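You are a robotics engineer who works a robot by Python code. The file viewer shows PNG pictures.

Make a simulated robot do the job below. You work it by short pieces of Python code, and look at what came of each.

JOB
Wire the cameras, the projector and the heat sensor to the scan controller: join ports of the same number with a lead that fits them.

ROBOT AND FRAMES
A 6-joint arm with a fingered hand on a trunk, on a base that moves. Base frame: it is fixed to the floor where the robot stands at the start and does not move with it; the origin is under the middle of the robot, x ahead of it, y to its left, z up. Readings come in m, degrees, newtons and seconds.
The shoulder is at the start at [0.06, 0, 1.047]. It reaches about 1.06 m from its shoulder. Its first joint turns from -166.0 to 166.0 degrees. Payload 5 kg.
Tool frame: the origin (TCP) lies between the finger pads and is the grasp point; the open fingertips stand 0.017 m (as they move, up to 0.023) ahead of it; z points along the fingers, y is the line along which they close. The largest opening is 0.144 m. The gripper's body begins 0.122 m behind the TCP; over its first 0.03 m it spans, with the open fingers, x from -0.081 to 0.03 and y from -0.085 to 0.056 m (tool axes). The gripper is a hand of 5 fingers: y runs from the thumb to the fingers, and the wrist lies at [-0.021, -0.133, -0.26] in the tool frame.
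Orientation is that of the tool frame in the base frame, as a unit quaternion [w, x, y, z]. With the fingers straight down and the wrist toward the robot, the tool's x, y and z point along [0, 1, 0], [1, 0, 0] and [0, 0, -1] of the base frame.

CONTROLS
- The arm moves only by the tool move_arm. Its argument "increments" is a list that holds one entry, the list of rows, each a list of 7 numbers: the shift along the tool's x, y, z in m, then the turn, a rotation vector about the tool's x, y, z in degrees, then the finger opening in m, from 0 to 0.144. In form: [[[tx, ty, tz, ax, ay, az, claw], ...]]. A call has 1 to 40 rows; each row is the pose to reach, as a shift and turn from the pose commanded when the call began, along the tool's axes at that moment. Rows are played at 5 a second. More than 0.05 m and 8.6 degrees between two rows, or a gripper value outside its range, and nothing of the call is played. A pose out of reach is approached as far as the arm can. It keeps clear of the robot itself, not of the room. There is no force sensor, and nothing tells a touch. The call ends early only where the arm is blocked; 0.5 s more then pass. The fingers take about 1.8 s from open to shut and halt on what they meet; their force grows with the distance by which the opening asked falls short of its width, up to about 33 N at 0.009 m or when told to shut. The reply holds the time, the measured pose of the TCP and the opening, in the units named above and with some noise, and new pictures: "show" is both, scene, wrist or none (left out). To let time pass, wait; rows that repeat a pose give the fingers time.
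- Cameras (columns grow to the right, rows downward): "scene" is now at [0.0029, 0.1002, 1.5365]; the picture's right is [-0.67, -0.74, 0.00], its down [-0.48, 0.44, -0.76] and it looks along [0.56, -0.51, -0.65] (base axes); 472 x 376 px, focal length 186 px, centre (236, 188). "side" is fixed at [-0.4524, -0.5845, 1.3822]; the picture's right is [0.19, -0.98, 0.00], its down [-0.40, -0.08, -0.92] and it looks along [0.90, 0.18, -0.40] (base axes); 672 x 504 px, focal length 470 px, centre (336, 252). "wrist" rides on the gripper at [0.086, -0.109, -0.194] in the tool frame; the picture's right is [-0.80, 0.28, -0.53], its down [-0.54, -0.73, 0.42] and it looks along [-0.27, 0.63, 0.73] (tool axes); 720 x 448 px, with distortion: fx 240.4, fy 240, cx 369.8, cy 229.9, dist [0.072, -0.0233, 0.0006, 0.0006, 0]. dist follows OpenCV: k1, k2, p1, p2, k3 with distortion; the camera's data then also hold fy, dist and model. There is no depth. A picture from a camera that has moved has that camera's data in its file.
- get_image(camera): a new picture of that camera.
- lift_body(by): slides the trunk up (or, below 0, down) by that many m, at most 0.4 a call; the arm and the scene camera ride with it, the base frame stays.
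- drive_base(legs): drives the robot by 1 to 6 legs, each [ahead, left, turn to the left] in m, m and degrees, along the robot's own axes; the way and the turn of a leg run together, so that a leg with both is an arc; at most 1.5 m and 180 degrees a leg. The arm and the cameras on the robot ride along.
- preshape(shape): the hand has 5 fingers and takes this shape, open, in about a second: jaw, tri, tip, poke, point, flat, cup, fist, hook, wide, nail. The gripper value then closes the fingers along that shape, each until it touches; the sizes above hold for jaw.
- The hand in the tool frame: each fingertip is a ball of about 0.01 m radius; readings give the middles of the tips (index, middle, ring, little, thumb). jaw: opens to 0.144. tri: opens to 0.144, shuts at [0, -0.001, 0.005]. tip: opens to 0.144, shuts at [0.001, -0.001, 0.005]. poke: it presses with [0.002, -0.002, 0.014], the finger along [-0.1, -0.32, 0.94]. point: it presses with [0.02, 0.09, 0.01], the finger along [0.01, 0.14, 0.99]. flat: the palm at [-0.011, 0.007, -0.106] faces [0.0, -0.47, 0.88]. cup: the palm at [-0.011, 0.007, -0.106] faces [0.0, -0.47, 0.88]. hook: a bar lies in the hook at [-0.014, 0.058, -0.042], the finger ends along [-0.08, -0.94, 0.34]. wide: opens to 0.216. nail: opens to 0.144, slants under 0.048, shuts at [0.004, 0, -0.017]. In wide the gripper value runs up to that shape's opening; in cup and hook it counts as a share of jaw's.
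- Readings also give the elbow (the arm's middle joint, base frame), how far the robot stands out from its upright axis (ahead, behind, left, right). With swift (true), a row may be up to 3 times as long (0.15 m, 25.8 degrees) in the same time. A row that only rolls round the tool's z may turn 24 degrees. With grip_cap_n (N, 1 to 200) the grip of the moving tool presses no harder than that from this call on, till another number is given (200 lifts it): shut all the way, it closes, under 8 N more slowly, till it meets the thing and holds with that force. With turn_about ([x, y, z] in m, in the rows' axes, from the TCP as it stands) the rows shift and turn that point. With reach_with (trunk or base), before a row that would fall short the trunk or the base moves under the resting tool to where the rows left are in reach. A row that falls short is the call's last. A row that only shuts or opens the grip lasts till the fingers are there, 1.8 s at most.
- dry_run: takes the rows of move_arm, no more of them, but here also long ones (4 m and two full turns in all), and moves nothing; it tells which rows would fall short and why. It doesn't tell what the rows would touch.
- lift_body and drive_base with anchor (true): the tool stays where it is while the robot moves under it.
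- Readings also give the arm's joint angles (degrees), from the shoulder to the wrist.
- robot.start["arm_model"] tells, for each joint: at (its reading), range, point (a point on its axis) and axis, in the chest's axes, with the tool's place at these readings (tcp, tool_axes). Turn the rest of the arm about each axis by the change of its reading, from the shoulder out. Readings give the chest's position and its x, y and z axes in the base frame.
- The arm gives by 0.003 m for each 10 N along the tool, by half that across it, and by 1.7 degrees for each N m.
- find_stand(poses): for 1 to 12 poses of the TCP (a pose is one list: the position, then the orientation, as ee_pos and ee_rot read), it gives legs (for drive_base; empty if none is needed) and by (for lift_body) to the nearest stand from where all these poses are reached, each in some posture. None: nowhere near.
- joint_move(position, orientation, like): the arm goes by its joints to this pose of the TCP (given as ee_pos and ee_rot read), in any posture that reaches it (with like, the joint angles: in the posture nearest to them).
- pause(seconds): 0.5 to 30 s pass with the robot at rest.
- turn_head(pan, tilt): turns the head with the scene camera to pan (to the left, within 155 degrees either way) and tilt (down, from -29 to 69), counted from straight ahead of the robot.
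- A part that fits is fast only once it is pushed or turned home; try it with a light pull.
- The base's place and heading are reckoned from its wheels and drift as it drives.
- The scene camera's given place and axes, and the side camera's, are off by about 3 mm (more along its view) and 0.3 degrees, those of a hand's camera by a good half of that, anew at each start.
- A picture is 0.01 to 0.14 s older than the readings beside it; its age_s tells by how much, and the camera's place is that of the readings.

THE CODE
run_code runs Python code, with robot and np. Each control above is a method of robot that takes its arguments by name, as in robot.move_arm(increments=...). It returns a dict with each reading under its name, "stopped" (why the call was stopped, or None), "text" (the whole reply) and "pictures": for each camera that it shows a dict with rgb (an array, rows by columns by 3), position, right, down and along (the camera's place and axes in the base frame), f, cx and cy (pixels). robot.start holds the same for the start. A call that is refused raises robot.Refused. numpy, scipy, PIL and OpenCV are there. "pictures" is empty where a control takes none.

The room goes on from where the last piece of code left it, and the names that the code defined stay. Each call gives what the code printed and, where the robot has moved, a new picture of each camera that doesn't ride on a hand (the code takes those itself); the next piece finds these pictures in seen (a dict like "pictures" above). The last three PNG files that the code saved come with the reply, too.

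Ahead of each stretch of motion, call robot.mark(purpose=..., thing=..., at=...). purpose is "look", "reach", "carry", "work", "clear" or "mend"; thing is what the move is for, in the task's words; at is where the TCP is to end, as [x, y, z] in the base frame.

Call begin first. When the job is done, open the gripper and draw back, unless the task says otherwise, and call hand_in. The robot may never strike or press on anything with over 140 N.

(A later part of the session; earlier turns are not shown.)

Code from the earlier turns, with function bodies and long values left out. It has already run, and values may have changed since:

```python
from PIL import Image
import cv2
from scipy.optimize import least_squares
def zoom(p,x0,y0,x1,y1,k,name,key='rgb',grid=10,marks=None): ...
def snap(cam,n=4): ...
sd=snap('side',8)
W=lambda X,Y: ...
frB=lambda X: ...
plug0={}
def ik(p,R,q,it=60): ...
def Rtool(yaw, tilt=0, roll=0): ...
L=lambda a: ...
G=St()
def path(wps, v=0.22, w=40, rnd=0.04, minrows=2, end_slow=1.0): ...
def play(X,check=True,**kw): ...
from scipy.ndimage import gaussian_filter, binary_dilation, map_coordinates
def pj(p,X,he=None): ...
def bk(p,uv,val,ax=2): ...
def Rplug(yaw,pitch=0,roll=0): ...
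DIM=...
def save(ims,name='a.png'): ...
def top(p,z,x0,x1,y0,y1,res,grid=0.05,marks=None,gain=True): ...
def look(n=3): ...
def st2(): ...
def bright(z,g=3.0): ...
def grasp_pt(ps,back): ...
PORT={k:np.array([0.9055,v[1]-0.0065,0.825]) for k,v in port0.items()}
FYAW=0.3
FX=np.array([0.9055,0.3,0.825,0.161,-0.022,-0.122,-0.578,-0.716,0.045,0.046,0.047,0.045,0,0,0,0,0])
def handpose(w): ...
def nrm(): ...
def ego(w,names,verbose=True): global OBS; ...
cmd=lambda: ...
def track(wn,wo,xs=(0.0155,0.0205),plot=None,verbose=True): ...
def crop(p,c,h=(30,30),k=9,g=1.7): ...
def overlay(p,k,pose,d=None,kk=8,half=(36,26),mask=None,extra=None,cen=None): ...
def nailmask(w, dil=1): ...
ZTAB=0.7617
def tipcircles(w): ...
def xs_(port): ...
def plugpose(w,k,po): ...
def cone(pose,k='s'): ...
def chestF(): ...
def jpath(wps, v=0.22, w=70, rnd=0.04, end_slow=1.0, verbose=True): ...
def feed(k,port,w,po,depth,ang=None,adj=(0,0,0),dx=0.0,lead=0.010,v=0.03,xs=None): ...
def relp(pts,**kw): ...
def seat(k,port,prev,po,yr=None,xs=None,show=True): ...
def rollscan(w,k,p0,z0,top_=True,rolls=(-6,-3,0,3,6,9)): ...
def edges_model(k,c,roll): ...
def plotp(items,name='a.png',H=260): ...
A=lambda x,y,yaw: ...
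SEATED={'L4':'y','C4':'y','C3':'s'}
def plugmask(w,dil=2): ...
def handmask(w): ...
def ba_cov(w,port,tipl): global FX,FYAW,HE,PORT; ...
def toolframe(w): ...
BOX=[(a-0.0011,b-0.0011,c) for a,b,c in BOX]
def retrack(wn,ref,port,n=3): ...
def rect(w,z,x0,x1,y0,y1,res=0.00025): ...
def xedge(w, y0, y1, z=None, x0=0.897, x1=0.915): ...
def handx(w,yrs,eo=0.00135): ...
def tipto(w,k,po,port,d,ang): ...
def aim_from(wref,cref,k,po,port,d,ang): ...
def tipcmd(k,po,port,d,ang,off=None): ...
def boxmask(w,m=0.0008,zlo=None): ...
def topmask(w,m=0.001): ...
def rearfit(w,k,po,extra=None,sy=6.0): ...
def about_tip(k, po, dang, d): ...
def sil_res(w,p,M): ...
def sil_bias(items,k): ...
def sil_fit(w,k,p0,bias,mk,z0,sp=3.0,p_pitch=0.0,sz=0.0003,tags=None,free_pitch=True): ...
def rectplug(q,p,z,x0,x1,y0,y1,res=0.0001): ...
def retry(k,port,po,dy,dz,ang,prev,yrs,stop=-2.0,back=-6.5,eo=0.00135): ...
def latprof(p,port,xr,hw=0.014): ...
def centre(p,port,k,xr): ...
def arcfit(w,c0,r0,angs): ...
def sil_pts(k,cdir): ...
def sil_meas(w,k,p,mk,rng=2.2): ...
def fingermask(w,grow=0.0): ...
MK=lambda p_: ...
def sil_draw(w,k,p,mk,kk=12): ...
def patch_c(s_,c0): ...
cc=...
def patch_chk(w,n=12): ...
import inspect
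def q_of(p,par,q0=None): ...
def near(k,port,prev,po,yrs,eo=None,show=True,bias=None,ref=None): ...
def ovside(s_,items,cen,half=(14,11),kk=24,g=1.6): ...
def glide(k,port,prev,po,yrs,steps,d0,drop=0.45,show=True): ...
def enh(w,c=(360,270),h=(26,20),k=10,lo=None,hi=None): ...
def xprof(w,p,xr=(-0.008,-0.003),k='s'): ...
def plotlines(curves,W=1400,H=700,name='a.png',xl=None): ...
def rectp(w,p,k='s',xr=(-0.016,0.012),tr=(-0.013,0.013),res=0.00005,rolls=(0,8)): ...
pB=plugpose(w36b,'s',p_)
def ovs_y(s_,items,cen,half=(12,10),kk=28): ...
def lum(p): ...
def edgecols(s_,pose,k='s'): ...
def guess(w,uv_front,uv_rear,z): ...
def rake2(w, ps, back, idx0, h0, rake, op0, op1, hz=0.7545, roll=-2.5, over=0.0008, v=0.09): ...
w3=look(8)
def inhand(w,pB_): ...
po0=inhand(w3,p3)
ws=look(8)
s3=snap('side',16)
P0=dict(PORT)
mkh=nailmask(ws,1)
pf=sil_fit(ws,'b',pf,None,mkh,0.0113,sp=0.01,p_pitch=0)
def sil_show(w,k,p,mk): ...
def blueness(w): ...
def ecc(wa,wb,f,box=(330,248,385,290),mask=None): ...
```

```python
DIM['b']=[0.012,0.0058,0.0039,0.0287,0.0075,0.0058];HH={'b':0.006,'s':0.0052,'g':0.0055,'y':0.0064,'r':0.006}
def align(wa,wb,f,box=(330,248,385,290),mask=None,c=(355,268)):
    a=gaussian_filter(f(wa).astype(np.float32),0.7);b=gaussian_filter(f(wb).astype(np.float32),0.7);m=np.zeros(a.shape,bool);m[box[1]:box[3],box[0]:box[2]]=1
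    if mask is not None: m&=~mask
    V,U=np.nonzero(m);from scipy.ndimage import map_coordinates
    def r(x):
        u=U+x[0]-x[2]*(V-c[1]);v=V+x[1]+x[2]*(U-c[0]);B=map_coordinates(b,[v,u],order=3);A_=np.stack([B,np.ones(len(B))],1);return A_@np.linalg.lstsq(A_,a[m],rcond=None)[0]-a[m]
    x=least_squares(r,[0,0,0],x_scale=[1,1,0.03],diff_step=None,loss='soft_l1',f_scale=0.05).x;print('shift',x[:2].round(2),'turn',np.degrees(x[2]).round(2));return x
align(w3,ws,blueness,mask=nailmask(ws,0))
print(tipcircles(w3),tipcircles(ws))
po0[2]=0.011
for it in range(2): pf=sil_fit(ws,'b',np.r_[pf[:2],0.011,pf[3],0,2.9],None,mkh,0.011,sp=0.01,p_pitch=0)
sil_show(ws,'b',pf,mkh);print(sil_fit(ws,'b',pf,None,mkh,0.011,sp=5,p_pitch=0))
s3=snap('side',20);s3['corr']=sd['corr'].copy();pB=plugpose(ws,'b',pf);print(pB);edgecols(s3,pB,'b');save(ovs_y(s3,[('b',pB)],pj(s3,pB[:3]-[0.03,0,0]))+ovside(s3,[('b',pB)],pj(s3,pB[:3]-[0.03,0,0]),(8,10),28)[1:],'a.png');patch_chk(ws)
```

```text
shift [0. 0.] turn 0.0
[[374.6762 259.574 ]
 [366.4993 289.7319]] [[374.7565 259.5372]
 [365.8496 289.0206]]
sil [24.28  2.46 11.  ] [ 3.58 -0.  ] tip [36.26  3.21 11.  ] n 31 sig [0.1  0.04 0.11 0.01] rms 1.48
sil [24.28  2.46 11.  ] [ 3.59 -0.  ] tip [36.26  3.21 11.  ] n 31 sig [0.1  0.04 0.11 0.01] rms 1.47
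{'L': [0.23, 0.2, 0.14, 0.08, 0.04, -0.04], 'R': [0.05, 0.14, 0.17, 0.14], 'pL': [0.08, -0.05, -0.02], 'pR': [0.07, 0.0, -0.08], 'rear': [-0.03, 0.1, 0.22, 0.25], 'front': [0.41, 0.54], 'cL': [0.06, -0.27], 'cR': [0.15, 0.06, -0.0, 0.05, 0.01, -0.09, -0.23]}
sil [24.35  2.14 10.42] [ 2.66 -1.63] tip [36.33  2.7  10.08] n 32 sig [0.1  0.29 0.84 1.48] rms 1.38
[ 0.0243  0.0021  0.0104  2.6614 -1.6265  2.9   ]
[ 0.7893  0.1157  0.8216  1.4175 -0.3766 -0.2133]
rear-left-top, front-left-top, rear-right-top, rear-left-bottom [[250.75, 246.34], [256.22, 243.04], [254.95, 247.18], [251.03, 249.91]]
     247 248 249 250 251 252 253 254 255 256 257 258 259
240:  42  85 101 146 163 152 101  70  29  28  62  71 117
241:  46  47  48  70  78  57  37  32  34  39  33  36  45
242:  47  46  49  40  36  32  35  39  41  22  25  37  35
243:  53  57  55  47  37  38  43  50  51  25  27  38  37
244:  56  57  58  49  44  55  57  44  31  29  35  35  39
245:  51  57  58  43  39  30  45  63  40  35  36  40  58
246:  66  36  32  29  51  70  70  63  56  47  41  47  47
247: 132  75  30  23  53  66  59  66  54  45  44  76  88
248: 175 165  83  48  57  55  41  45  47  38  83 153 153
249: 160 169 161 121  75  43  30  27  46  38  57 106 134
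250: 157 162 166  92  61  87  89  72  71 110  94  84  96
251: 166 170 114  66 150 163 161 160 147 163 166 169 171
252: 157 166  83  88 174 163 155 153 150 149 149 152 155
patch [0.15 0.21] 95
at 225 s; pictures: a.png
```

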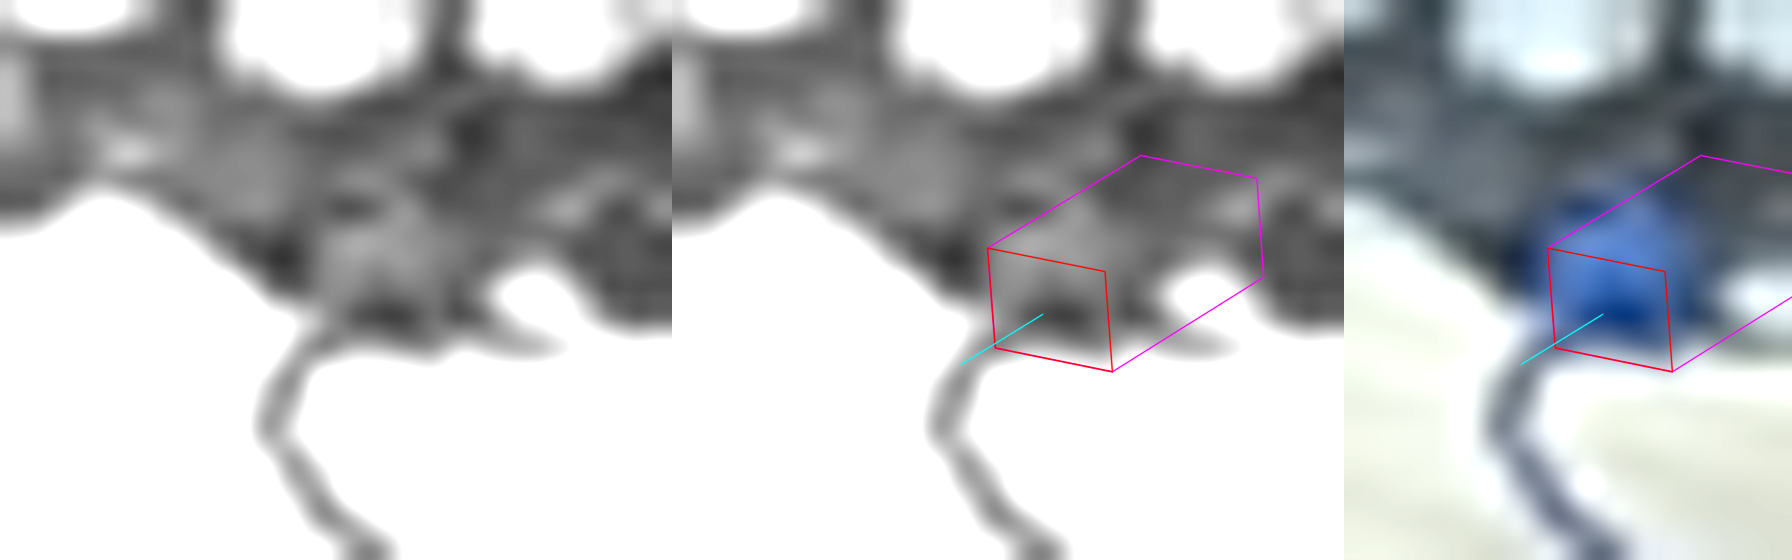

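```python
def align(wa,wb,f,box=(330,248,385,290),mask=None,c=(355,268),fs=0.05):
    a=gaussian_filter(f(wa).astype(float),0.7);b=gaussian_filter(f(wb).astype(float),0.7);m=np.zeros(a.shape,bool);m[box[1]:box[3],box[0]:box[2]]=1
    if mask is not None: m&=~mask
    V,U=np.nonzero(m);from scipy.ndimage import map_coordinates,spline_filter
    b=spline_filter(b)
    def r(x):
        u=U+x[0]-x[2]*(V-c[1]);v=V+x[1]+x[2]*(U-c[0]);B=map_coordinates(b,[v,u],order=3,prefilter=False);A_=np.stack([B,np.ones(len(B))],1);return A_@np.linalg.lstsq(A_,a[m],rcond=None)[0]-a[m]
    x=least_squares(r,[0.01,0.01,0.001],x_scale=[1,1,0.03],loss='soft_l1',f_scale=fs).x;print('shift',x[:2].round(2),'turn',np.degrees(x[2]).round(2));return x
align(w3,ws,blueness,mask=nailmask(ws,0))
q=toolframe(ws);print('image dirs of hand x,y,z per mm',[(pj(q,np.array([0.015,0.002,0.011])+d)-pj(q,np.array([0.015,0.002,0.011]))).round(2) for d in np.eye(3)*0.001])
print([np.round((xedge(ws,*yr)[0]-FX[0])*1000,2) for yr in ((0.05,0.07),(0.08,0.1),(0.14,0.16),(0.165,0.18))])
w_=dict(ws);w_['corr']=ws['corr'].copy();track(w_,ws,xs=xs_('L1'))
for i in (16,17,18):
    w=G.pics[i];print(i,[np.round((xedge(w,*yr)[0]-FX[0])*1000,2) for yr in ((0.05,0.06),(0.06,0.07),(0.14,0.16),(0.165,0.18))])
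Image.fromarray(np.hstack([bright(G.pics[17]['rgb'],1.5),bright(G.pics[18]['rgb'],1.5)])).save('a.png')
```

```text
shift [0.01 0.01] turn 0.06
image dirs of hand x,y,z per mm [array([-0.89, -0.54]), array([-0.35,  0.92]), array([ 0.54, -0.32])]
[np.float64(-4.01), np.float64(-2.36), np.float64(-6.22), np.float64(-0.56)]
track n 20 dy,dz mm [0. 0.] roll -0.0 last [ 0. -0. -0.] tip sig mm [0.09 0.11] rms deg 0.001 angles [ 7. 73.]
16 [np.float64(1.44), np.float64(1.44), np.float64(1.39), np.float64(1.28)]
17 [np.float64(1.58), np.float64(0.61), np.float64(0.94), np.float64(1.01)]
18 [np.float64(2.73), np.float64(-6.78), np.float64(1.93), np.float64(1.68)]
at 225 s; pictures: a.png
```

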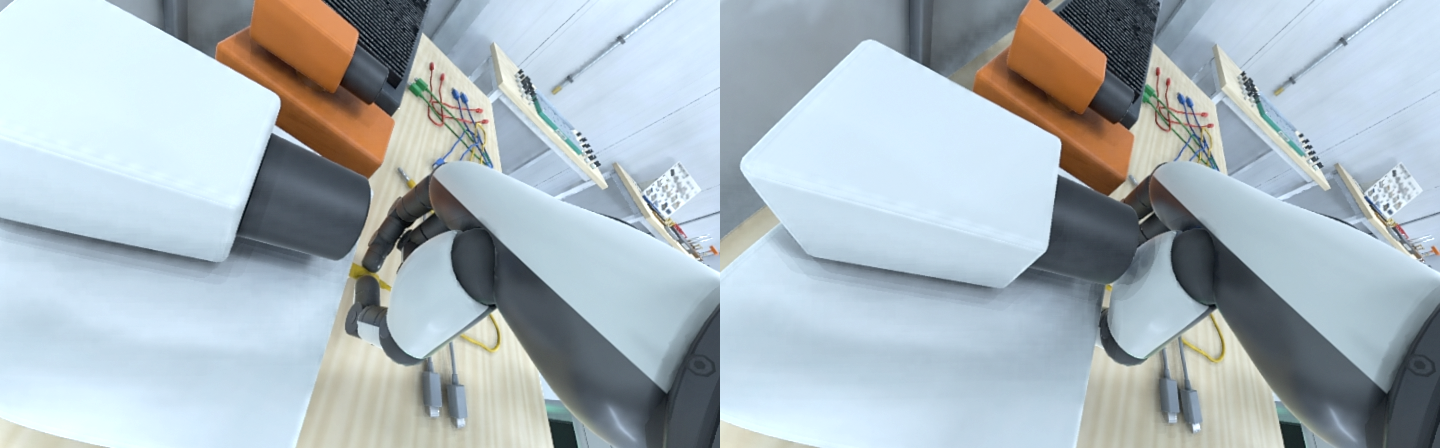

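```python
align(w3,ws,blueness,mask=nailmask(ws,1))
print('lens bottom front',bk(ws,np.array([207,64.]),0.115,1),bk(ws,np.array([212,25.]),0.115,1))
w=G.pics[17];print(bk(w,np.array([366,215.]),0.930,2),bk(w,np.array([350,258.]),0.930,2),bk(w,np.array([368,180.]),0.930,2))
uv=np.array([292.,197.]);print('side',[bk(sd,uv,x,0).round(4) for x in (0.91,0.92,0.93)])
Image.fromarray(crop(sd,(290,205),(25,25),14,1.1)).save('a.png')
```

```text
shift [-0.64 -0.36] turn 0.05
lens bottom front [0.9213 0.115  0.912 ] [0.9206 0.115  0.9297]
[0.9223 0.1019 0.93  ] [0.9232 0.1251 0.93  ] [0.9268 0.0817 0.93  ]
side [array([0.91  , 0.0654, 0.9476]), array([0.92  , 0.0718, 0.9439]), array([0.93  , 0.0781, 0.9402])]
at 225 s; pictures: a.png
```

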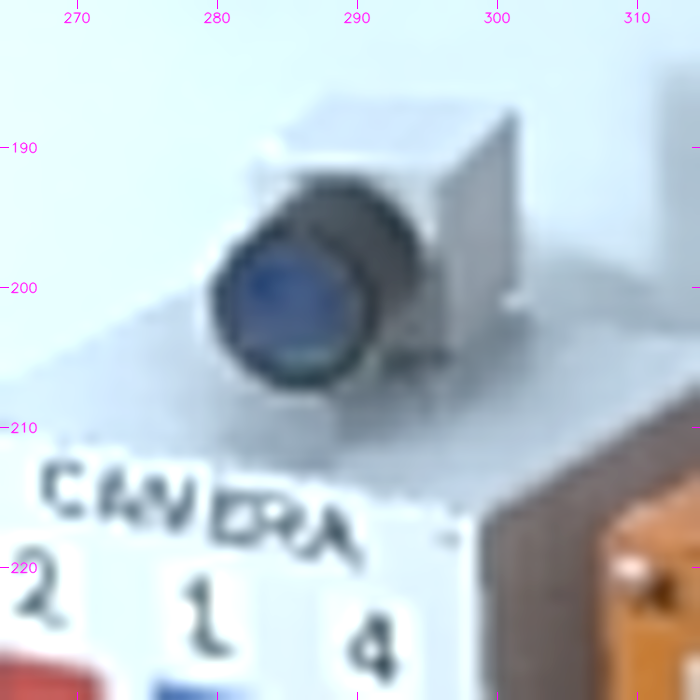

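```python
pq=pf.copy();pq[2]=0.0112;pq[1]+=0.0001;pq[0]+=0.0001
def MKf(w,grow=0.0): return nailmask(w,1)|boxmask(w,0.0003)
MK=lambda p_:fingermask(p_)|boxmask(p_,0.0003)
BS=sil_bias([(ws,pq,fingermask(ws))],'b');print(len(BS))
OFF=np.array([0.0012,-0.0004,-0.0002]);AOFF=np.array([-0.2,0.05,0.0])
t_=tipcmd('b',pq,'L1',(-3.2,-0.3,0),(-1,0,0));print(t_,cmd())
robot.mark(purpose='carry',thing='blue lead into port 1 of the left camera',at=L(frB(t_[:3])))
m_=t_.copy();m_[:3]-=0.03*nrm()
play(path([[*m_,0],[*t_,0]],v=0.09,w=12,rnd=0.01,end_slow=1.6))
YS=((0.175,0.183),(0.168,0.175),(0.16,0.168));EO=np.array([0.00135]*3)
w4,p4=near('b','L1',ws,pq,YS)
Image.fromarray(bright(w4['rgb'],1.5)).resize((1440,896),Image.LANCZOS).save('b.png')
```

```text
33
[ 0.865   0.1143  0.8102 -4.4388  0.2316 -2.8943] [ 0.7639  0.1135  0.8105 -2.5045 -0.1381 -3.1041]
dev [ 1.5 -0.1  0.5] thumb 0.0037 idx 0.005 open 0.0111 hand-cmd [ 1.48 -0.45  0.25] edges [ 0.   -0.01  0.04]
plug change [ 0.06 -0.26 -0.36] >> tip [-2.86 -0.82  0.43] [-1.2 -0.  -0. ] if unmoved [-2.9  -0.49  0.41]
at 227 s; pictures: scene, side, a.png, b.png
```

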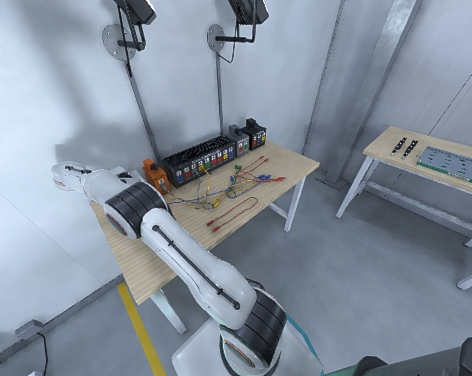

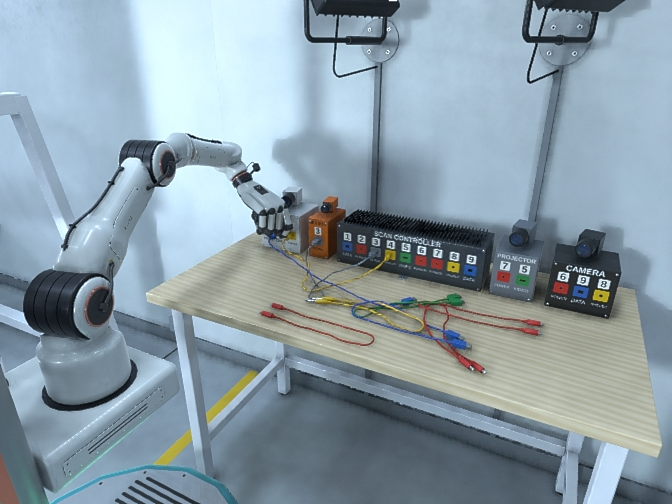

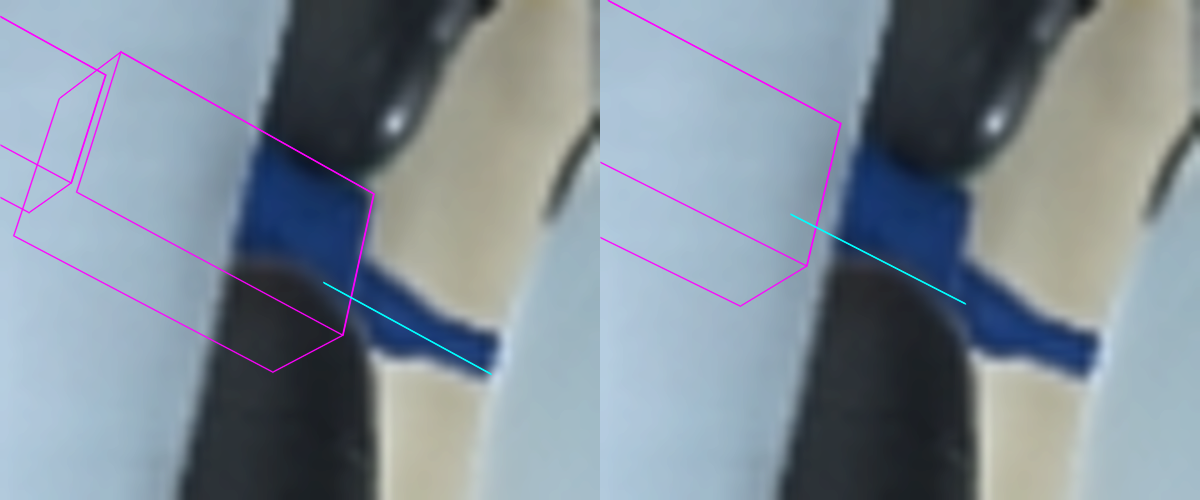

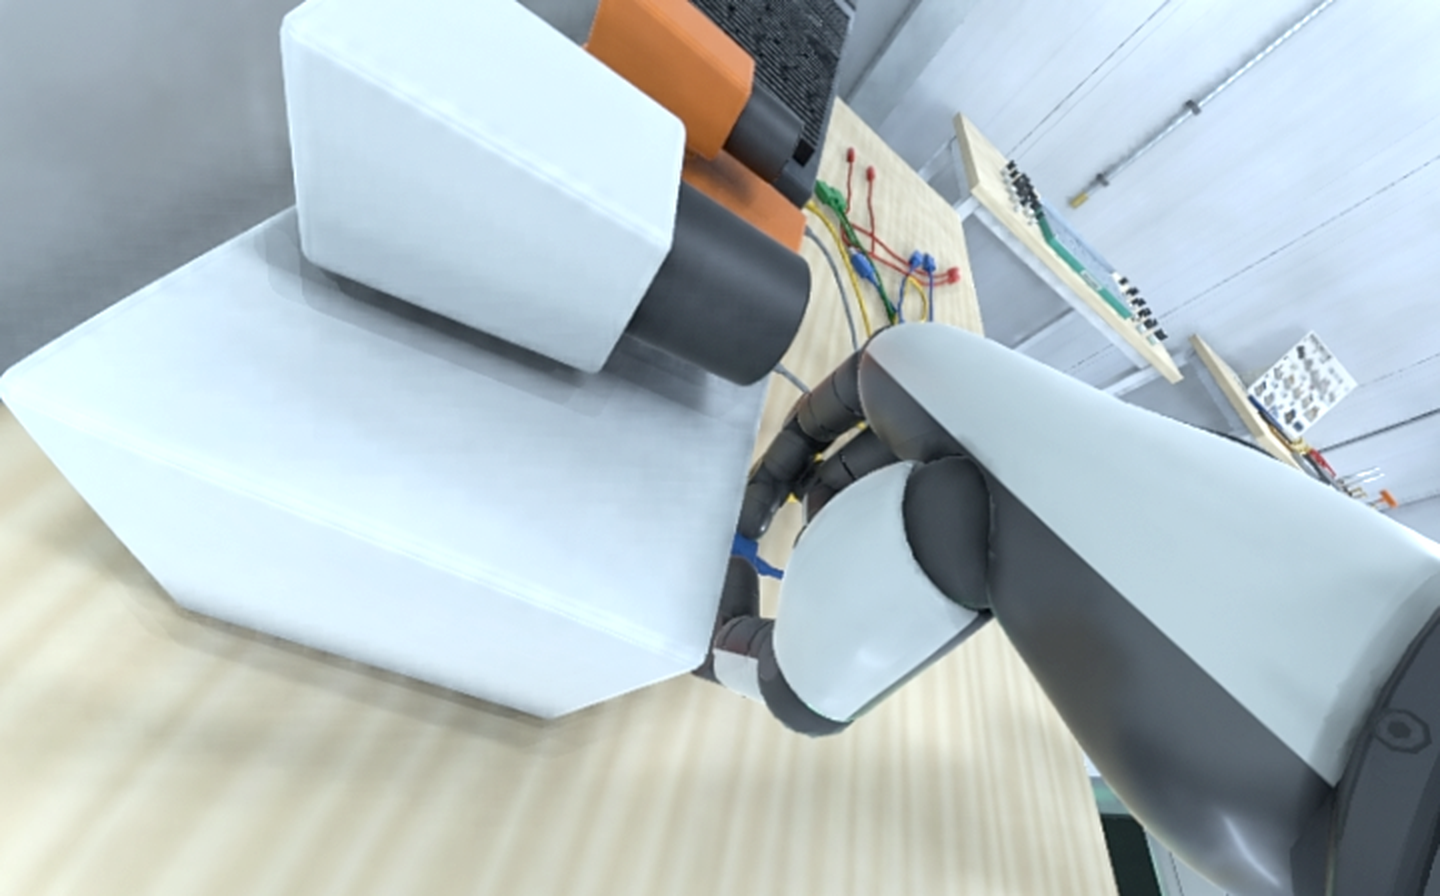

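```python
robot.mark(purpose='work',thing='blue lead into port 1 of the left camera',at=L(frB(G.cp+0.005*nrm())))
relp([(1.0,0.25,-0.4),(2.3,0.35,-0.5),(3.6,0.35,-0.5),(4.8,0.35,-0.5)])
w5,p5=near('b','L1',w4,pq,YS)
```

```text
dev [ 1.1  1.8 -1.2] thumb 0.0037 idx 0.005 open 0.011 hand-cmd [ 0.79 -0.14 -0.66] edges [ 0.1  -0.01  0.  ]
plug change [ 0.1  -1.51 -2.49] >> tip [ 1.17 -1.83 -0.91] [-3.3  0.  -0. ] if unmoved [ 1.21  0.2  -1.02]
at 228 s; pictures: scene, side, a.png
```

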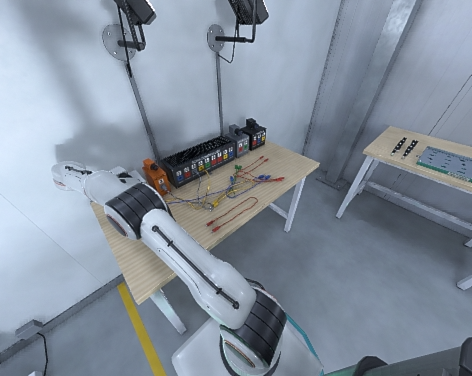

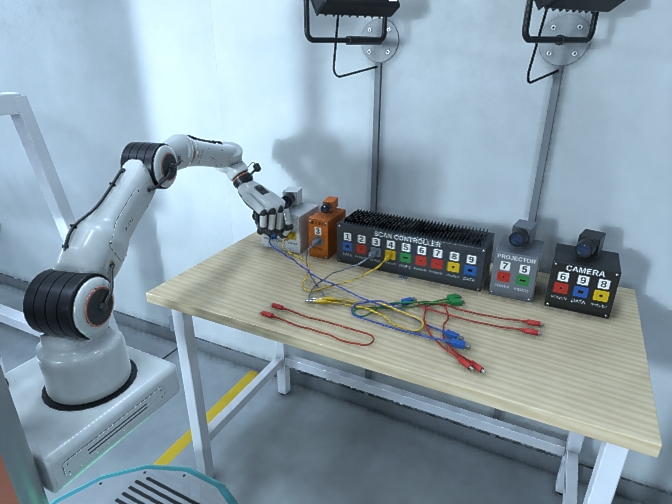

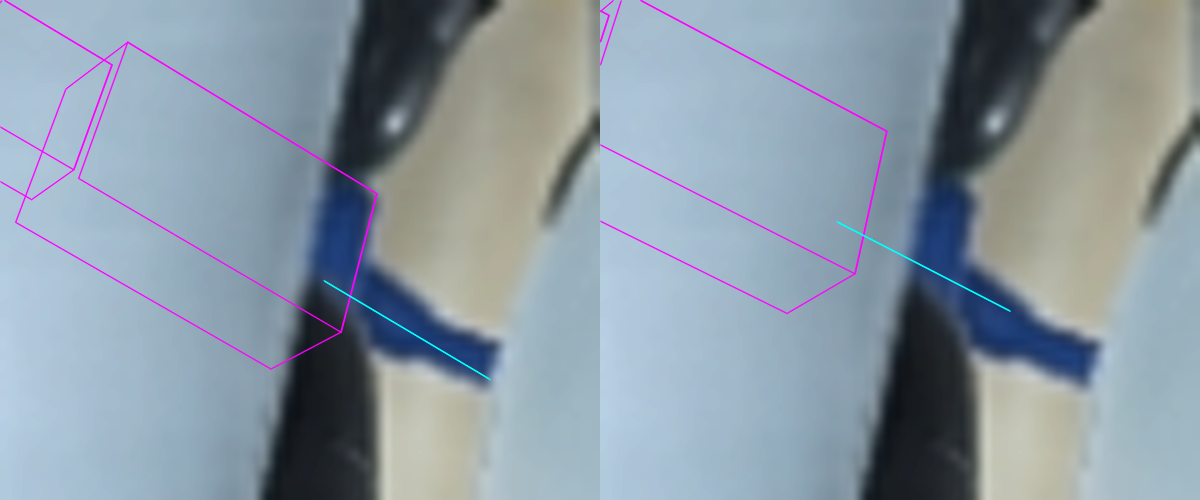

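```python
relp([(1.5,0,0.5),(3.2,0,0.8),(5.0,0,0.9),(6.5,0.1,0.9,0.7,0,0),(7.5,0.2,0.9,1.0,0,0)],grip_cap_n=18)
w6,p6=near('b','L1',w5,pq,YS)
```

```text
dev [-0.7  1.   0.1] thumb 0.0033 idx 0.0038 open 0.0106 hand-cmd [0.74 0.09 0.03] edges [ 1.59 -1.24  0.  ]
plug change [-0.   -0.18  0.49] >> tip [8.64 1.01 0.56] [ 0.3 -0.1  0. ] if unmoved [8.65 1.09 0.56]
at 230 s; pictures: scene, side, a.png
```

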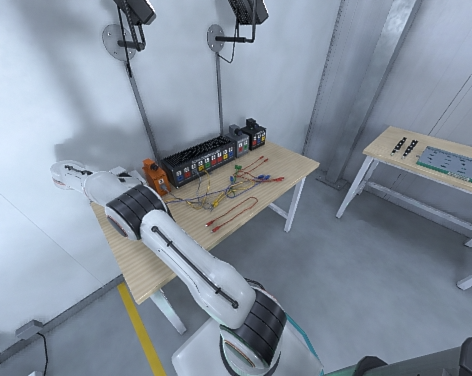

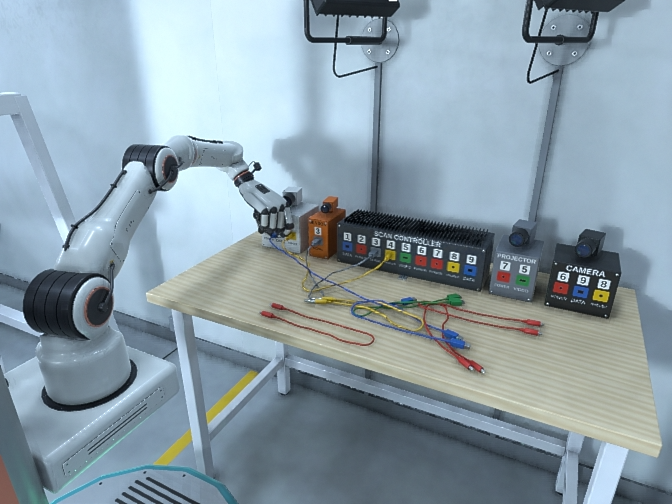

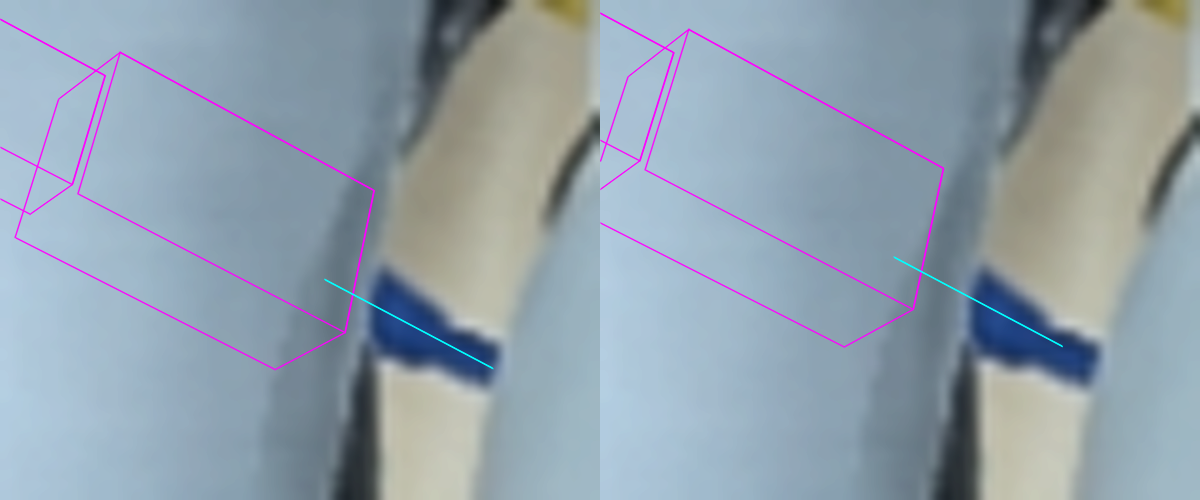

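```python
relp([(1.5,0,-0.2,0.2,0,0),(3.0,0.1,-0.3,0.5,0,0),(4.5,0.3,-0.3,0.8,0,0),(6.0,0.5,-0.3,1.0,0,0),(6.5,0.5,-0.3,1.0,0,0)])
YS=((0.18,0.186),(0.10,0.11),(0.11,0.12))
w7,p7=near('b','L1',w6,pq,YS);print([np.round((xedge(w7,*yr)[0]-FX[0])*1000,2) for yr in ((0.12,0.13),(0.13,0.14),(0.14,0.15),(0.15,0.16),(0.16,0.17),(0.17,0.18))])
Image.fromarray(crop(w7,(375,280),(60,60),7,1.8)).save('b.png')
```

```text
numpy/_core/fromnumeric.py:3860: RuntimeWarning: Mean of empty slice.
  return _methods._mean(a, axis=axis, dtype=dtype,
numpy/_core/_methods.py:144: RuntimeWarning: invalid value encountered in scalar divide
  ret = ret.dtype.type(ret / rcount)
dev [-1.4  0.5 -1. ] thumb 0.0033 idx 0.0038 open 0.0105 hand-cmd [-2.44 -1.22 -0.23] edges [ 0.09 -0.07  0.  ]
plug change [0. 0. 0.] >> tip [11.88  0.98  0.15] [ 0.7  0.1 -0.3] if unmoved [11.88  0.98  0.15]
[np.float64(1.24), np.float64(-8.28), np.float64(-5.47), np.float64(2.03), np.float64(1.66), np.float64(1.82)]
at 231 s; pictures: scene, side, a.png, b.png
```

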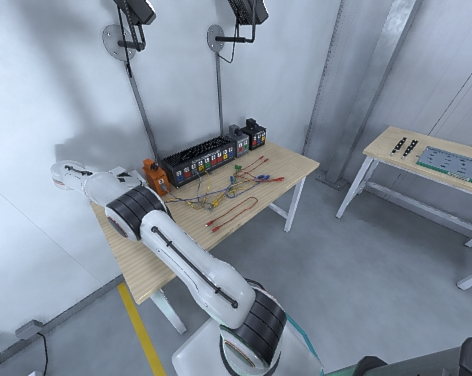

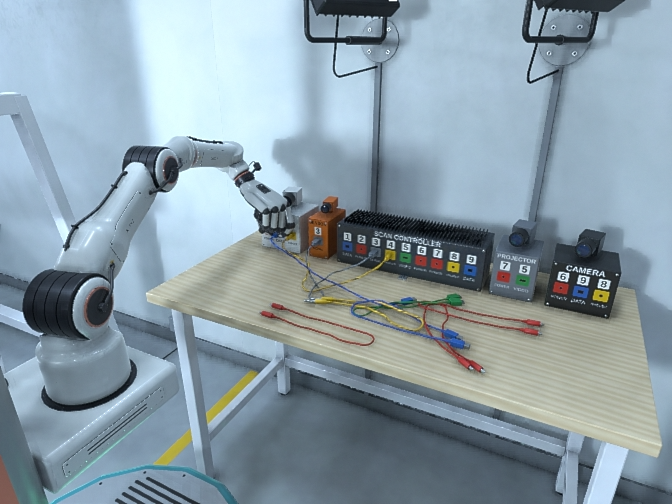

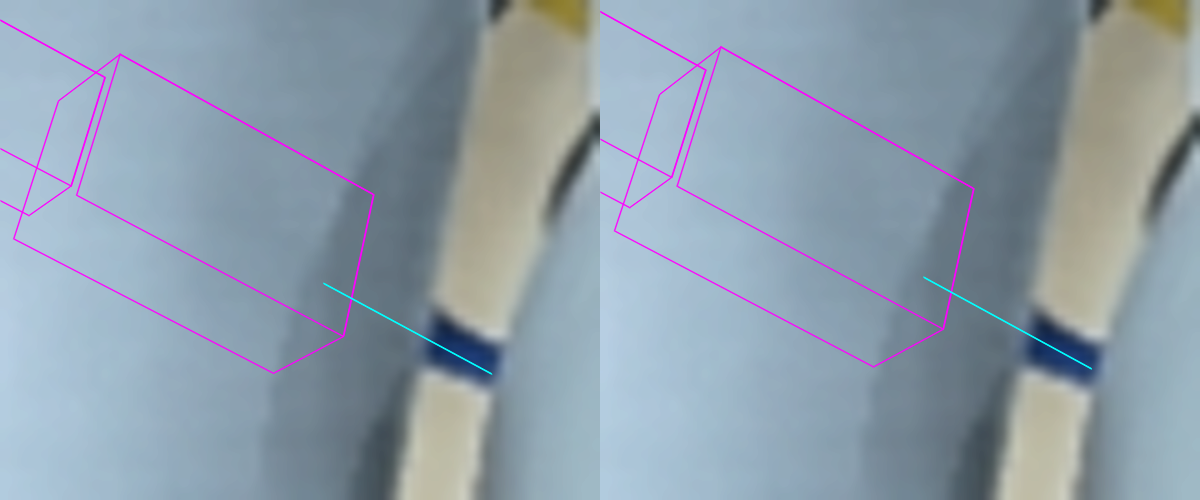

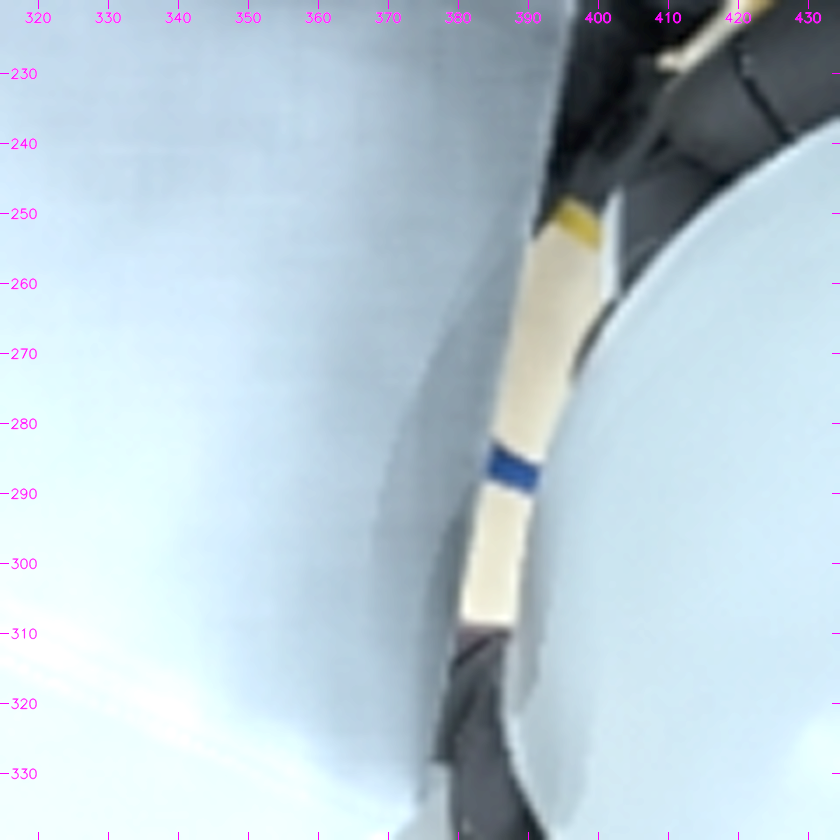

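```python
relp([(1.0,0.2,0,0.3,0,0),(2.0,0.4,0,0.6,0,0),(2.6,0.5,0,0.8,0,0),(2.6,0.5,0,0.8,0,0)])
w8,p8=near('b','L1',w7,pq,YS)
s4=snap('side',20);s4['corr']=sd['corr'].copy();fl=np.r_[PORT['L1'],FYAW,0,0];edgecols(s4,fl,'b');save(ovs_y(s4,[('b',fl)],pj(s4,fl[:3]-[0.03,0,0]))+ovside(s4,[('b',fl)],pj(s4,fl[:3]-[0.03,0,0]),(8,10),28)[1:],'b.png')
```

```text
dev [-1.9 -1.7 -0.2] thumb 0.0009 idx 0.0042 open 0.0101 hand-cmd [-1.61 -3.6   0.53] edges [-0.13  0.    0.05]
plug change [0. 0. 0.] >> tip [15.28 -0.44  0.94] [ 1.6  0.2 -0. ] if unmoved [15.28 -0.44  0.94]
rear-left-top, front-left-top, rear-right-top, rear-left-bottom [[272.62, 233.66], [277.55, 230.73], [276.59, 234.44], [272.82, 237.03]]
     269 270 271 272 273 274 275 276 277 278 279 280 281
227:  40  39  49  64 108 146 128  82  36  25  38  46  66
228:  63  53  51  46  48  53  46  33  30  31  29  36  36
229:  60  57  57  49  49  31  30  33  35  27  28  40  37
230:  56  62  62  58  57  36  42  55  43  30  35  40  39
231:  50  64  63  63  55  40  67  74  52  38  39  41  45
232:  39  59  56  57  30  30  65  78  80  48  48  52  66
233:  81  40  35  32  48  69  69  79  80  62  60  58  60
234: 111  58  33  27  37  42  45  58  46  49  79 125 132
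235: 141 108  72  45  43  50  48  47  33  40  97 167 158
236: 149 146 137  87  52  38  38  38  41  43  61 108 127
237: 151 149  84  58  90  74  71  60  92 100  98  88  76
238: 109  87  49  97 129 136 135 132 133 129 129 126 128
239: 116 109  65  88 107 131 127  78  95 115 113 118 122
at 232 s; pictures: scene, side, a.png, b.png
```

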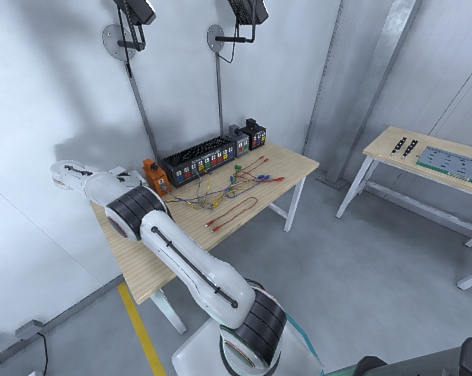

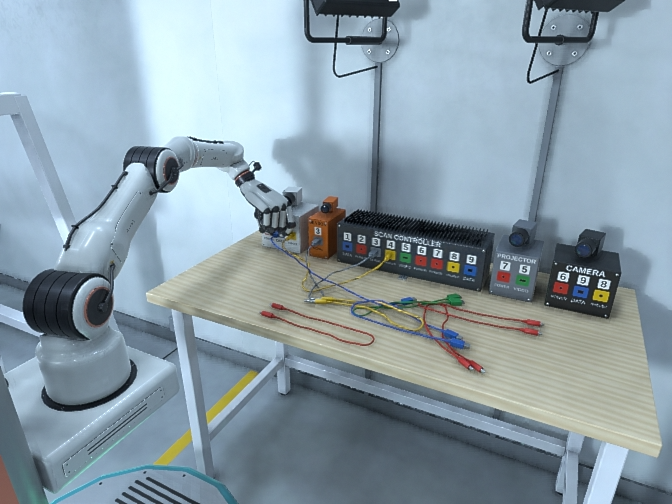

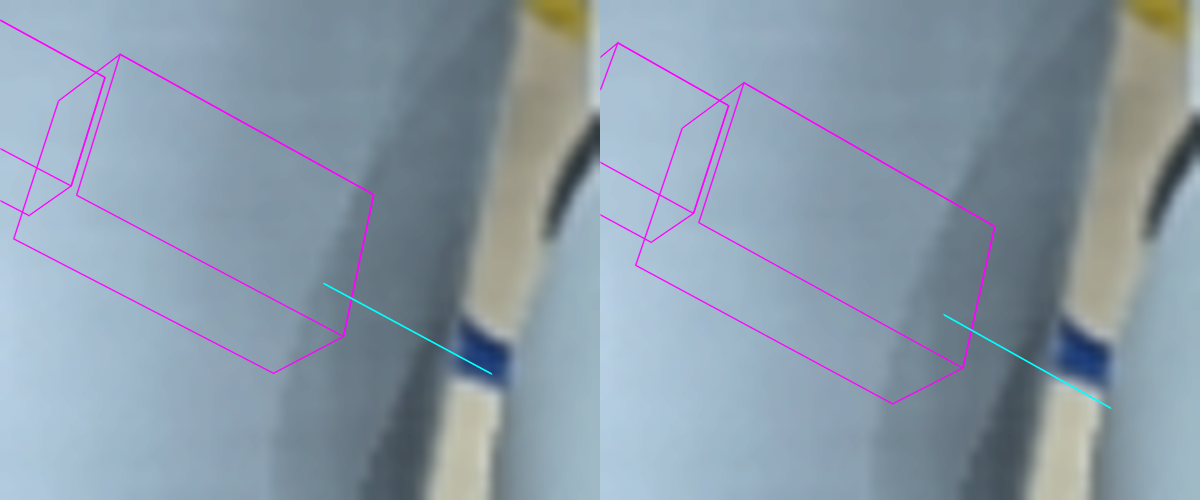

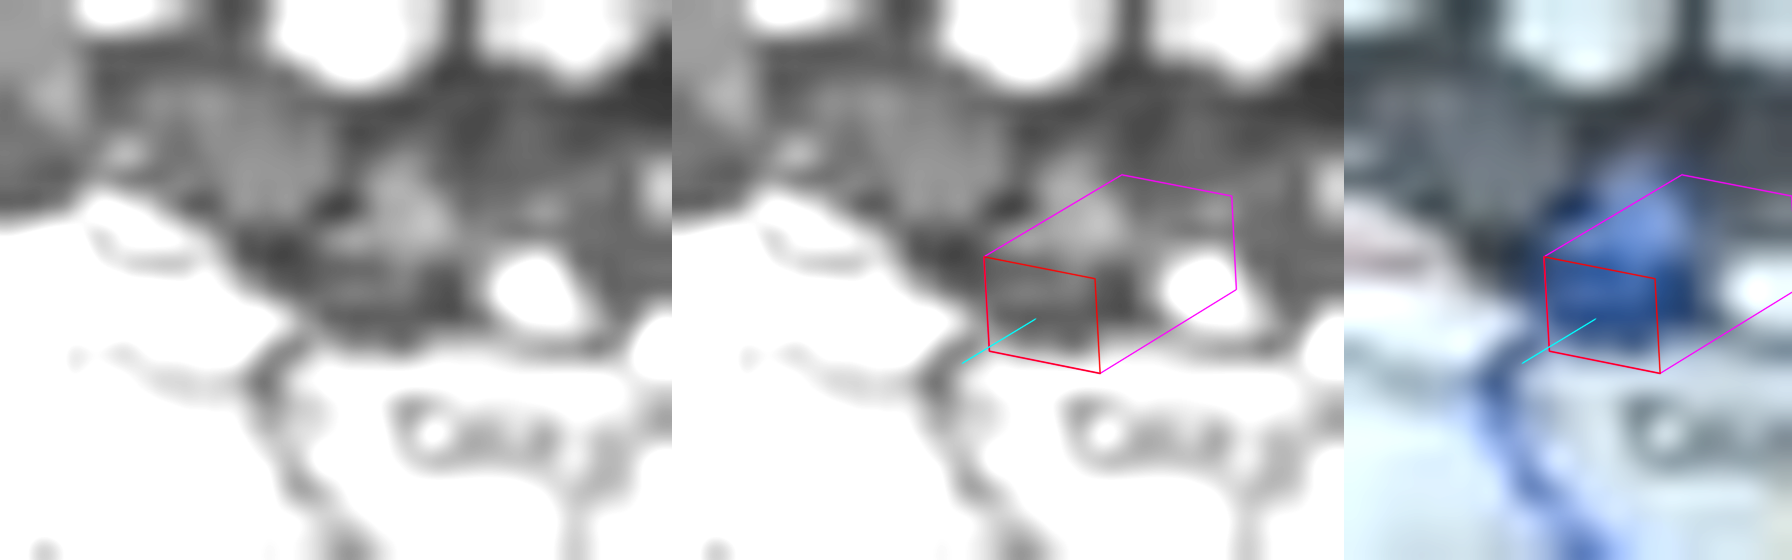

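```python
relp([(-2,0,0),(-4.5,-0.6,-0.2),(-6.5,-1.0,-0.3)])
relp([(-1.5,0,0),(-3,0,0),(-4.5,0,0),(-6,0,0)],grip_cap_n=3)
w9,p9=near('b','L1',w8,pq,YS)
```

```text
dev [3.6 0.1 1.8] thumb 0.0038 idx 0.0042 open 0.0107 hand-cmd [ 2.82 -0.94  1.32] edges [ 0.   -0.15  0.  ]
plug change [ 8.95  0.76 -2.99] >> tip [16.15  1.45  1.52] [-0.8  0.4  0. ] if unmoved [7.17 1.54 1.46]
at 234 s; pictures: scene, side, a.png
```

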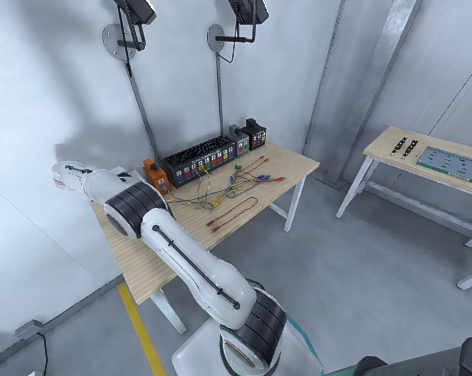

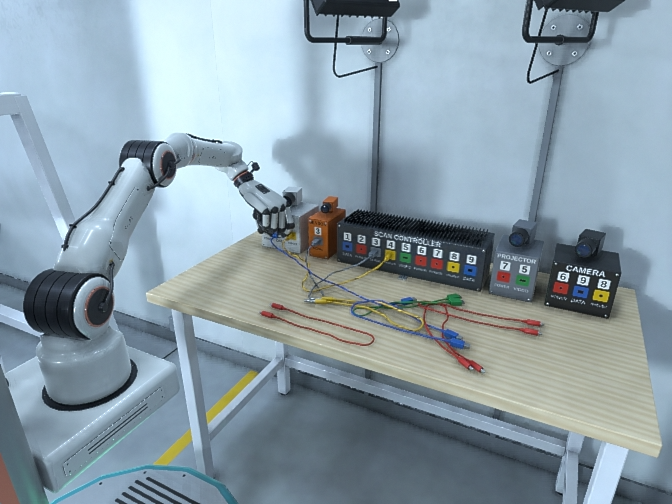

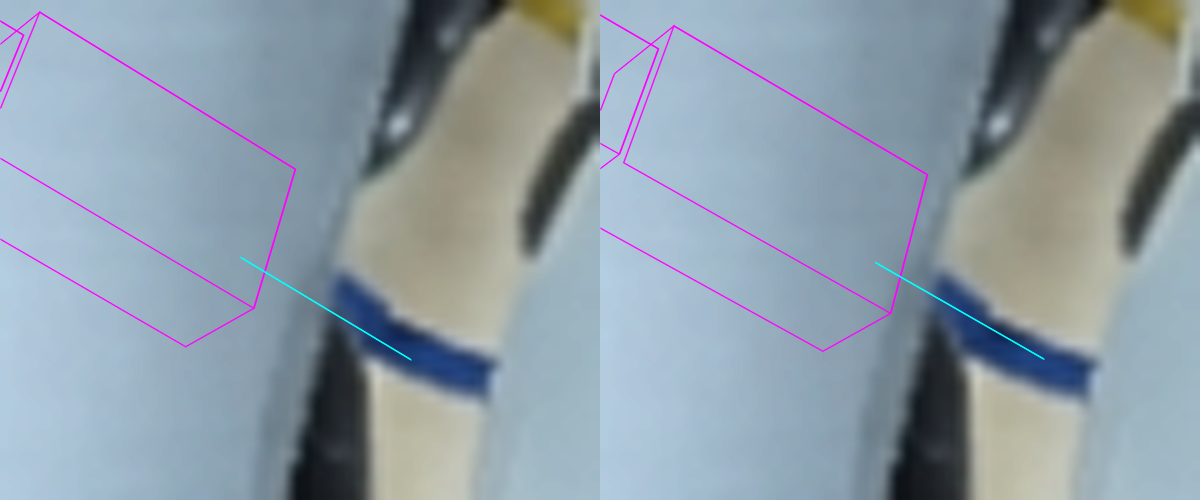

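```python
SEATED['L1']='b'
c0=cmd();cb,yw=plug0['r1_b'];ps=np.r_[cb+0.015*Rplug(yw)[:2,0],ZTAB+0.006,yw,0,0]
g=grasp_pt(ps,0.023);hov=np.r_[g[:2]-0.004*Rplug(yw)[:2,0]+[0.012,0],0.806,yw,0,-6,0.024]
G.copen=0.021
X=jpath([[*(c0[:3]+[-0.008,0,0.032]),*c0[3:],0.022],[0.70,0.05,0.87,45,0,-3,0.024],hov],v=0.24,rnd=[0.02,0.1]);G.copen=0.0
print(X[::2].round(3))
```

```text
rows 34 max turn 7.8 tilt -5.0 9.0 roll -6.0 14.0 {'err': np.float64(0.0001), 'smin': np.float64(0.054), 'dq': array([ 2.,  7.,  0., 11.,  5.,  8.,  7.]), 'q': array([  39.,  -13.,    0.,  145.,   60.,   30., -101.]), 'lo': array([ -15.,  -13.,    0.,   54.,  -73.,   30., -101.]), 'hi': array([ 39.,  52.,   0., 145.,  60., 108.,  78.])}
[[ 0.872  0.115  0.817 -1.634  0.216 -2.906  0.021]
 [ 0.842  0.105  0.846  6.708 -2.51  -3.973  0.022]
 [ 0.795  0.087  0.854 21.562 -5.132 -3.673  0.023]
 [ 0.751  0.068  0.86  33.791 -5.086 -0.808  0.023]
 [ 0.719  0.051  0.86  42.11  -4.565  4.007  0.024]
 [ 0.695  0.036  0.858 48.619 -3.376  8.115  0.024]
 [ 0.676  0.022  0.854 54.367 -1.614 11.233  0.024]
 [ 0.66   0.01   0.85  59.779  0.609 13.197  0.024]
 [ 0.646 -0.002  0.846 64.867  3.046 14.026  0.024]
 [ 0.633 -0.013  0.841 69.549  5.438 13.761  0.024]
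 [ 0.622 -0.024  0.835 73.709  7.458 12.362  0.024]
 [ 0.61  -0.035  0.83  77.201  8.722  9.908  0.024]
 [ 0.598 -0.047  0.825 79.985  8.966  6.698  0.024]
 [ 0.587 -0.058  0.82  82.16   8.075  3.098  0.024]
 [ 0.575 -0.069  0.815 83.918  6.039 -0.535  0.024]
 [ 0.564 -0.08   0.81  85.478  2.926 -3.877  0.024]
 [ 0.556 -0.087  0.806 86.495  0.346 -5.783  0.024]]
at 234 s; pictures: none, as the robot has not moved
```

```python
c_,Rch_=chestF()
def qat(x,q0,dz=0.0,dc=(0,0)):
    q,e,sv=ik(Rch_.T@(np.array(x[:3])-c_-[dc[0],dc[1],dz]),Rch_.T@Rtool(*x[3:6]),np.array(q0,float),80);return q.round(),round(e,4),round(sv,3)
q0=[39,-13,0,145,60,30,-101]
for nm,x in (('r1_b',[0.541,-0.088,0.755,86.6,0,-9]),('r1_b',[0.541,-0.088,0.755,86.6,0,-3]),('r1_a',[0.586,-0.088,0.755,83,0,8]),('r1_a',[0.586,-0.088,0.755,83,0,0])):
    for dz in (0,-0.05,-0.1,0.1,0.2): print(nm,x[5],dz,qat(x,q0,dz))
```

```text
r1_b -9 0 (array([  43.,   -7.,    0.,  147.,   88.,   32., -134.]), np.float64(0.053), np.float64(0.055))
r1_b -9 -0.05 (array([  43.,  -15.,    0.,  147.,   68.,   33., -113.]), np.float64(0.0252), np.float64(0.058))
r1_b -9 -0.1 (array([ 43., -21.,   0., 146.,  51.,  37., -96.]), np.float64(0.0), np.float64(0.064))
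r1_b -9 0.1 (array([  43.,   14.,    0.,  147.,  117.,   42., -172.]), np.float64(0.0476), np.float64(0.068))
r1_b -9 0.2 (array([  43.,   37.,    0.,  144.,  127.,   55., -172.]), np.float64(0.1273), np.float64(0.09))
r1_b -3 0 (array([  39.,   -6.,    0.,  147.,   72.,   27., -114.]), np.float64(0.0029), np.float64(0.048))
r1_b -3 -0.05 (array([ 39., -14.,   0., 145.,  51.,  31., -93.]), np.float64(0.0), np.float64(0.055))
r1_b -3 -0.1 (array([ 39., -19.,   0., 141.,  36.,  37., -80.]), np.float64(0.0), np.float64(0.064))
r1_b -3 0.1 (array([  39.,   13.,    0.,  147.,  114.,   31., -162.]), np.float64(0.0111), np.float64(0.053))
r1_b -3 0.2 (array([  39.,   34.,    0.,  143.,  130.,   44., -172.]), np.float64(0.0881), np.float64(0.078))
r1_a 8 0 (array([ 30.,   2.,   0., 134.,  27.,  23., -58.]), np.float64(0.0), np.float64(0.046))
r1_a 8 -0.05 (array([ 30.,  -3.,   0., 131.,  16.,  31., -50.]), np.float64(0.0), np.float64(0.061))
r1_a 8 -0.1 (array([ 30.,  -8.,   0., 128.,   9.,  40., -47.]), np.float64(0.0), np.float64(0.075))
r1_a 8 0.1 (array([  29.,   16.,    0.,  135.,   82.,   13., -108.]), np.float64(0.0), np.float64(0.023))
r1_a 8 0.2 (array([  29.,   34.,    0.,  132.,  135.,   20., -166.]), np.float64(0.0), np.float64(0.039))
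r1_a 0 0 (array([ 32.,  -1.,   0., 140.,  63.,  19., -92.]), np.float64(0.0), np.float64(0.035))
r1_a 0 -0.05 (array([ 32.,  -7.,   0., 138.,  40.,  24., -71.]), np.float64(0.0), np.float64(0.045))
r1_a 0 -0.1 (array([ 32., -12.,   0., 134.,  26.,  32., -59.]), np.float64(0.0), np.float64(0.058))
r1_a 0 0.1 (array([  32.,   16.,    0.,  141.,  120.,   21., -153.]), np.float64(0.0), np.float64(0.039))
r1_a 0 0.2 (array([  32.,   35.,    0.,  137.,  140.,   34., -172.]), np.float64(0.0498), np.float64(0.067))
at 234 s; pictures: none, as the robot has not moved
```

```python
c0=cmd();robot.mark(purpose='clear',thing='blue lead at port 1 of the left camera',at=L(frB(G.cp+[-0.008,0,0.03])))
play([np.r_[c0[:3]+[0.001,0,0],c0[3:],0.020]],grip_cap_n=5)
cb,yw=plug0['r1_a'];ps=np.r_[cb+0.015*Rplug(yw)[:2,0],ZTAB+0.006,yw,0,0]
g=grasp_pt(ps,0.023);hov=np.r_[g[:2]-0.004*Rplug(yw)[:2,0]+[-0.004,0],0.800,yw,0,6,0.026]
X=jpath([[*(c0[:3]+[-0.008,0,0.032]),*c0[3:],0.022],[0.70,0.04,0.865,45,0,3,0.026],hov],v=0.24,rnd=[0.02,0.1])
robot.mark(purpose='reach',thing='red lead for port 2',at=L(frB(hov[:3])))
play(X);wh=look(12);st2()
Image.fromarray(bright(wh['rgb'],1.4)).resize((1440,896),Image.LANCZOS).save('a.png')
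```

```text
rows 27 max turn 7.3 tilt -6.0 3.0 roll -3.0 13.0 {'err': np.float64(0.0), 'smin': np.float64(0.056), 'dq': array([3., 7., 0., 9., 4., 8., 7.]), 'q': array([ 31.,  -5.,   0., 134.,  23.,  29., -56.]), 'lo': array([-15.,  -5.,   0.,  54., -73.,  29., -56.]), 'hi': array([ 31.,  52.,   0., 134.,  23., 108.,  78.])}
t 240.0 tcp [ 0.5823 -0.0897  0.7989] [82.95  0.38  5.87] dev mm [ 0.8 -1.2 -1.1] [-0.14  0.38 -0.13] open 0.0261 tips [  3.6  23.9 -16.7   3.3 -23.5 -18. ]
at 240 s; pictures: scene, side, a.png
```

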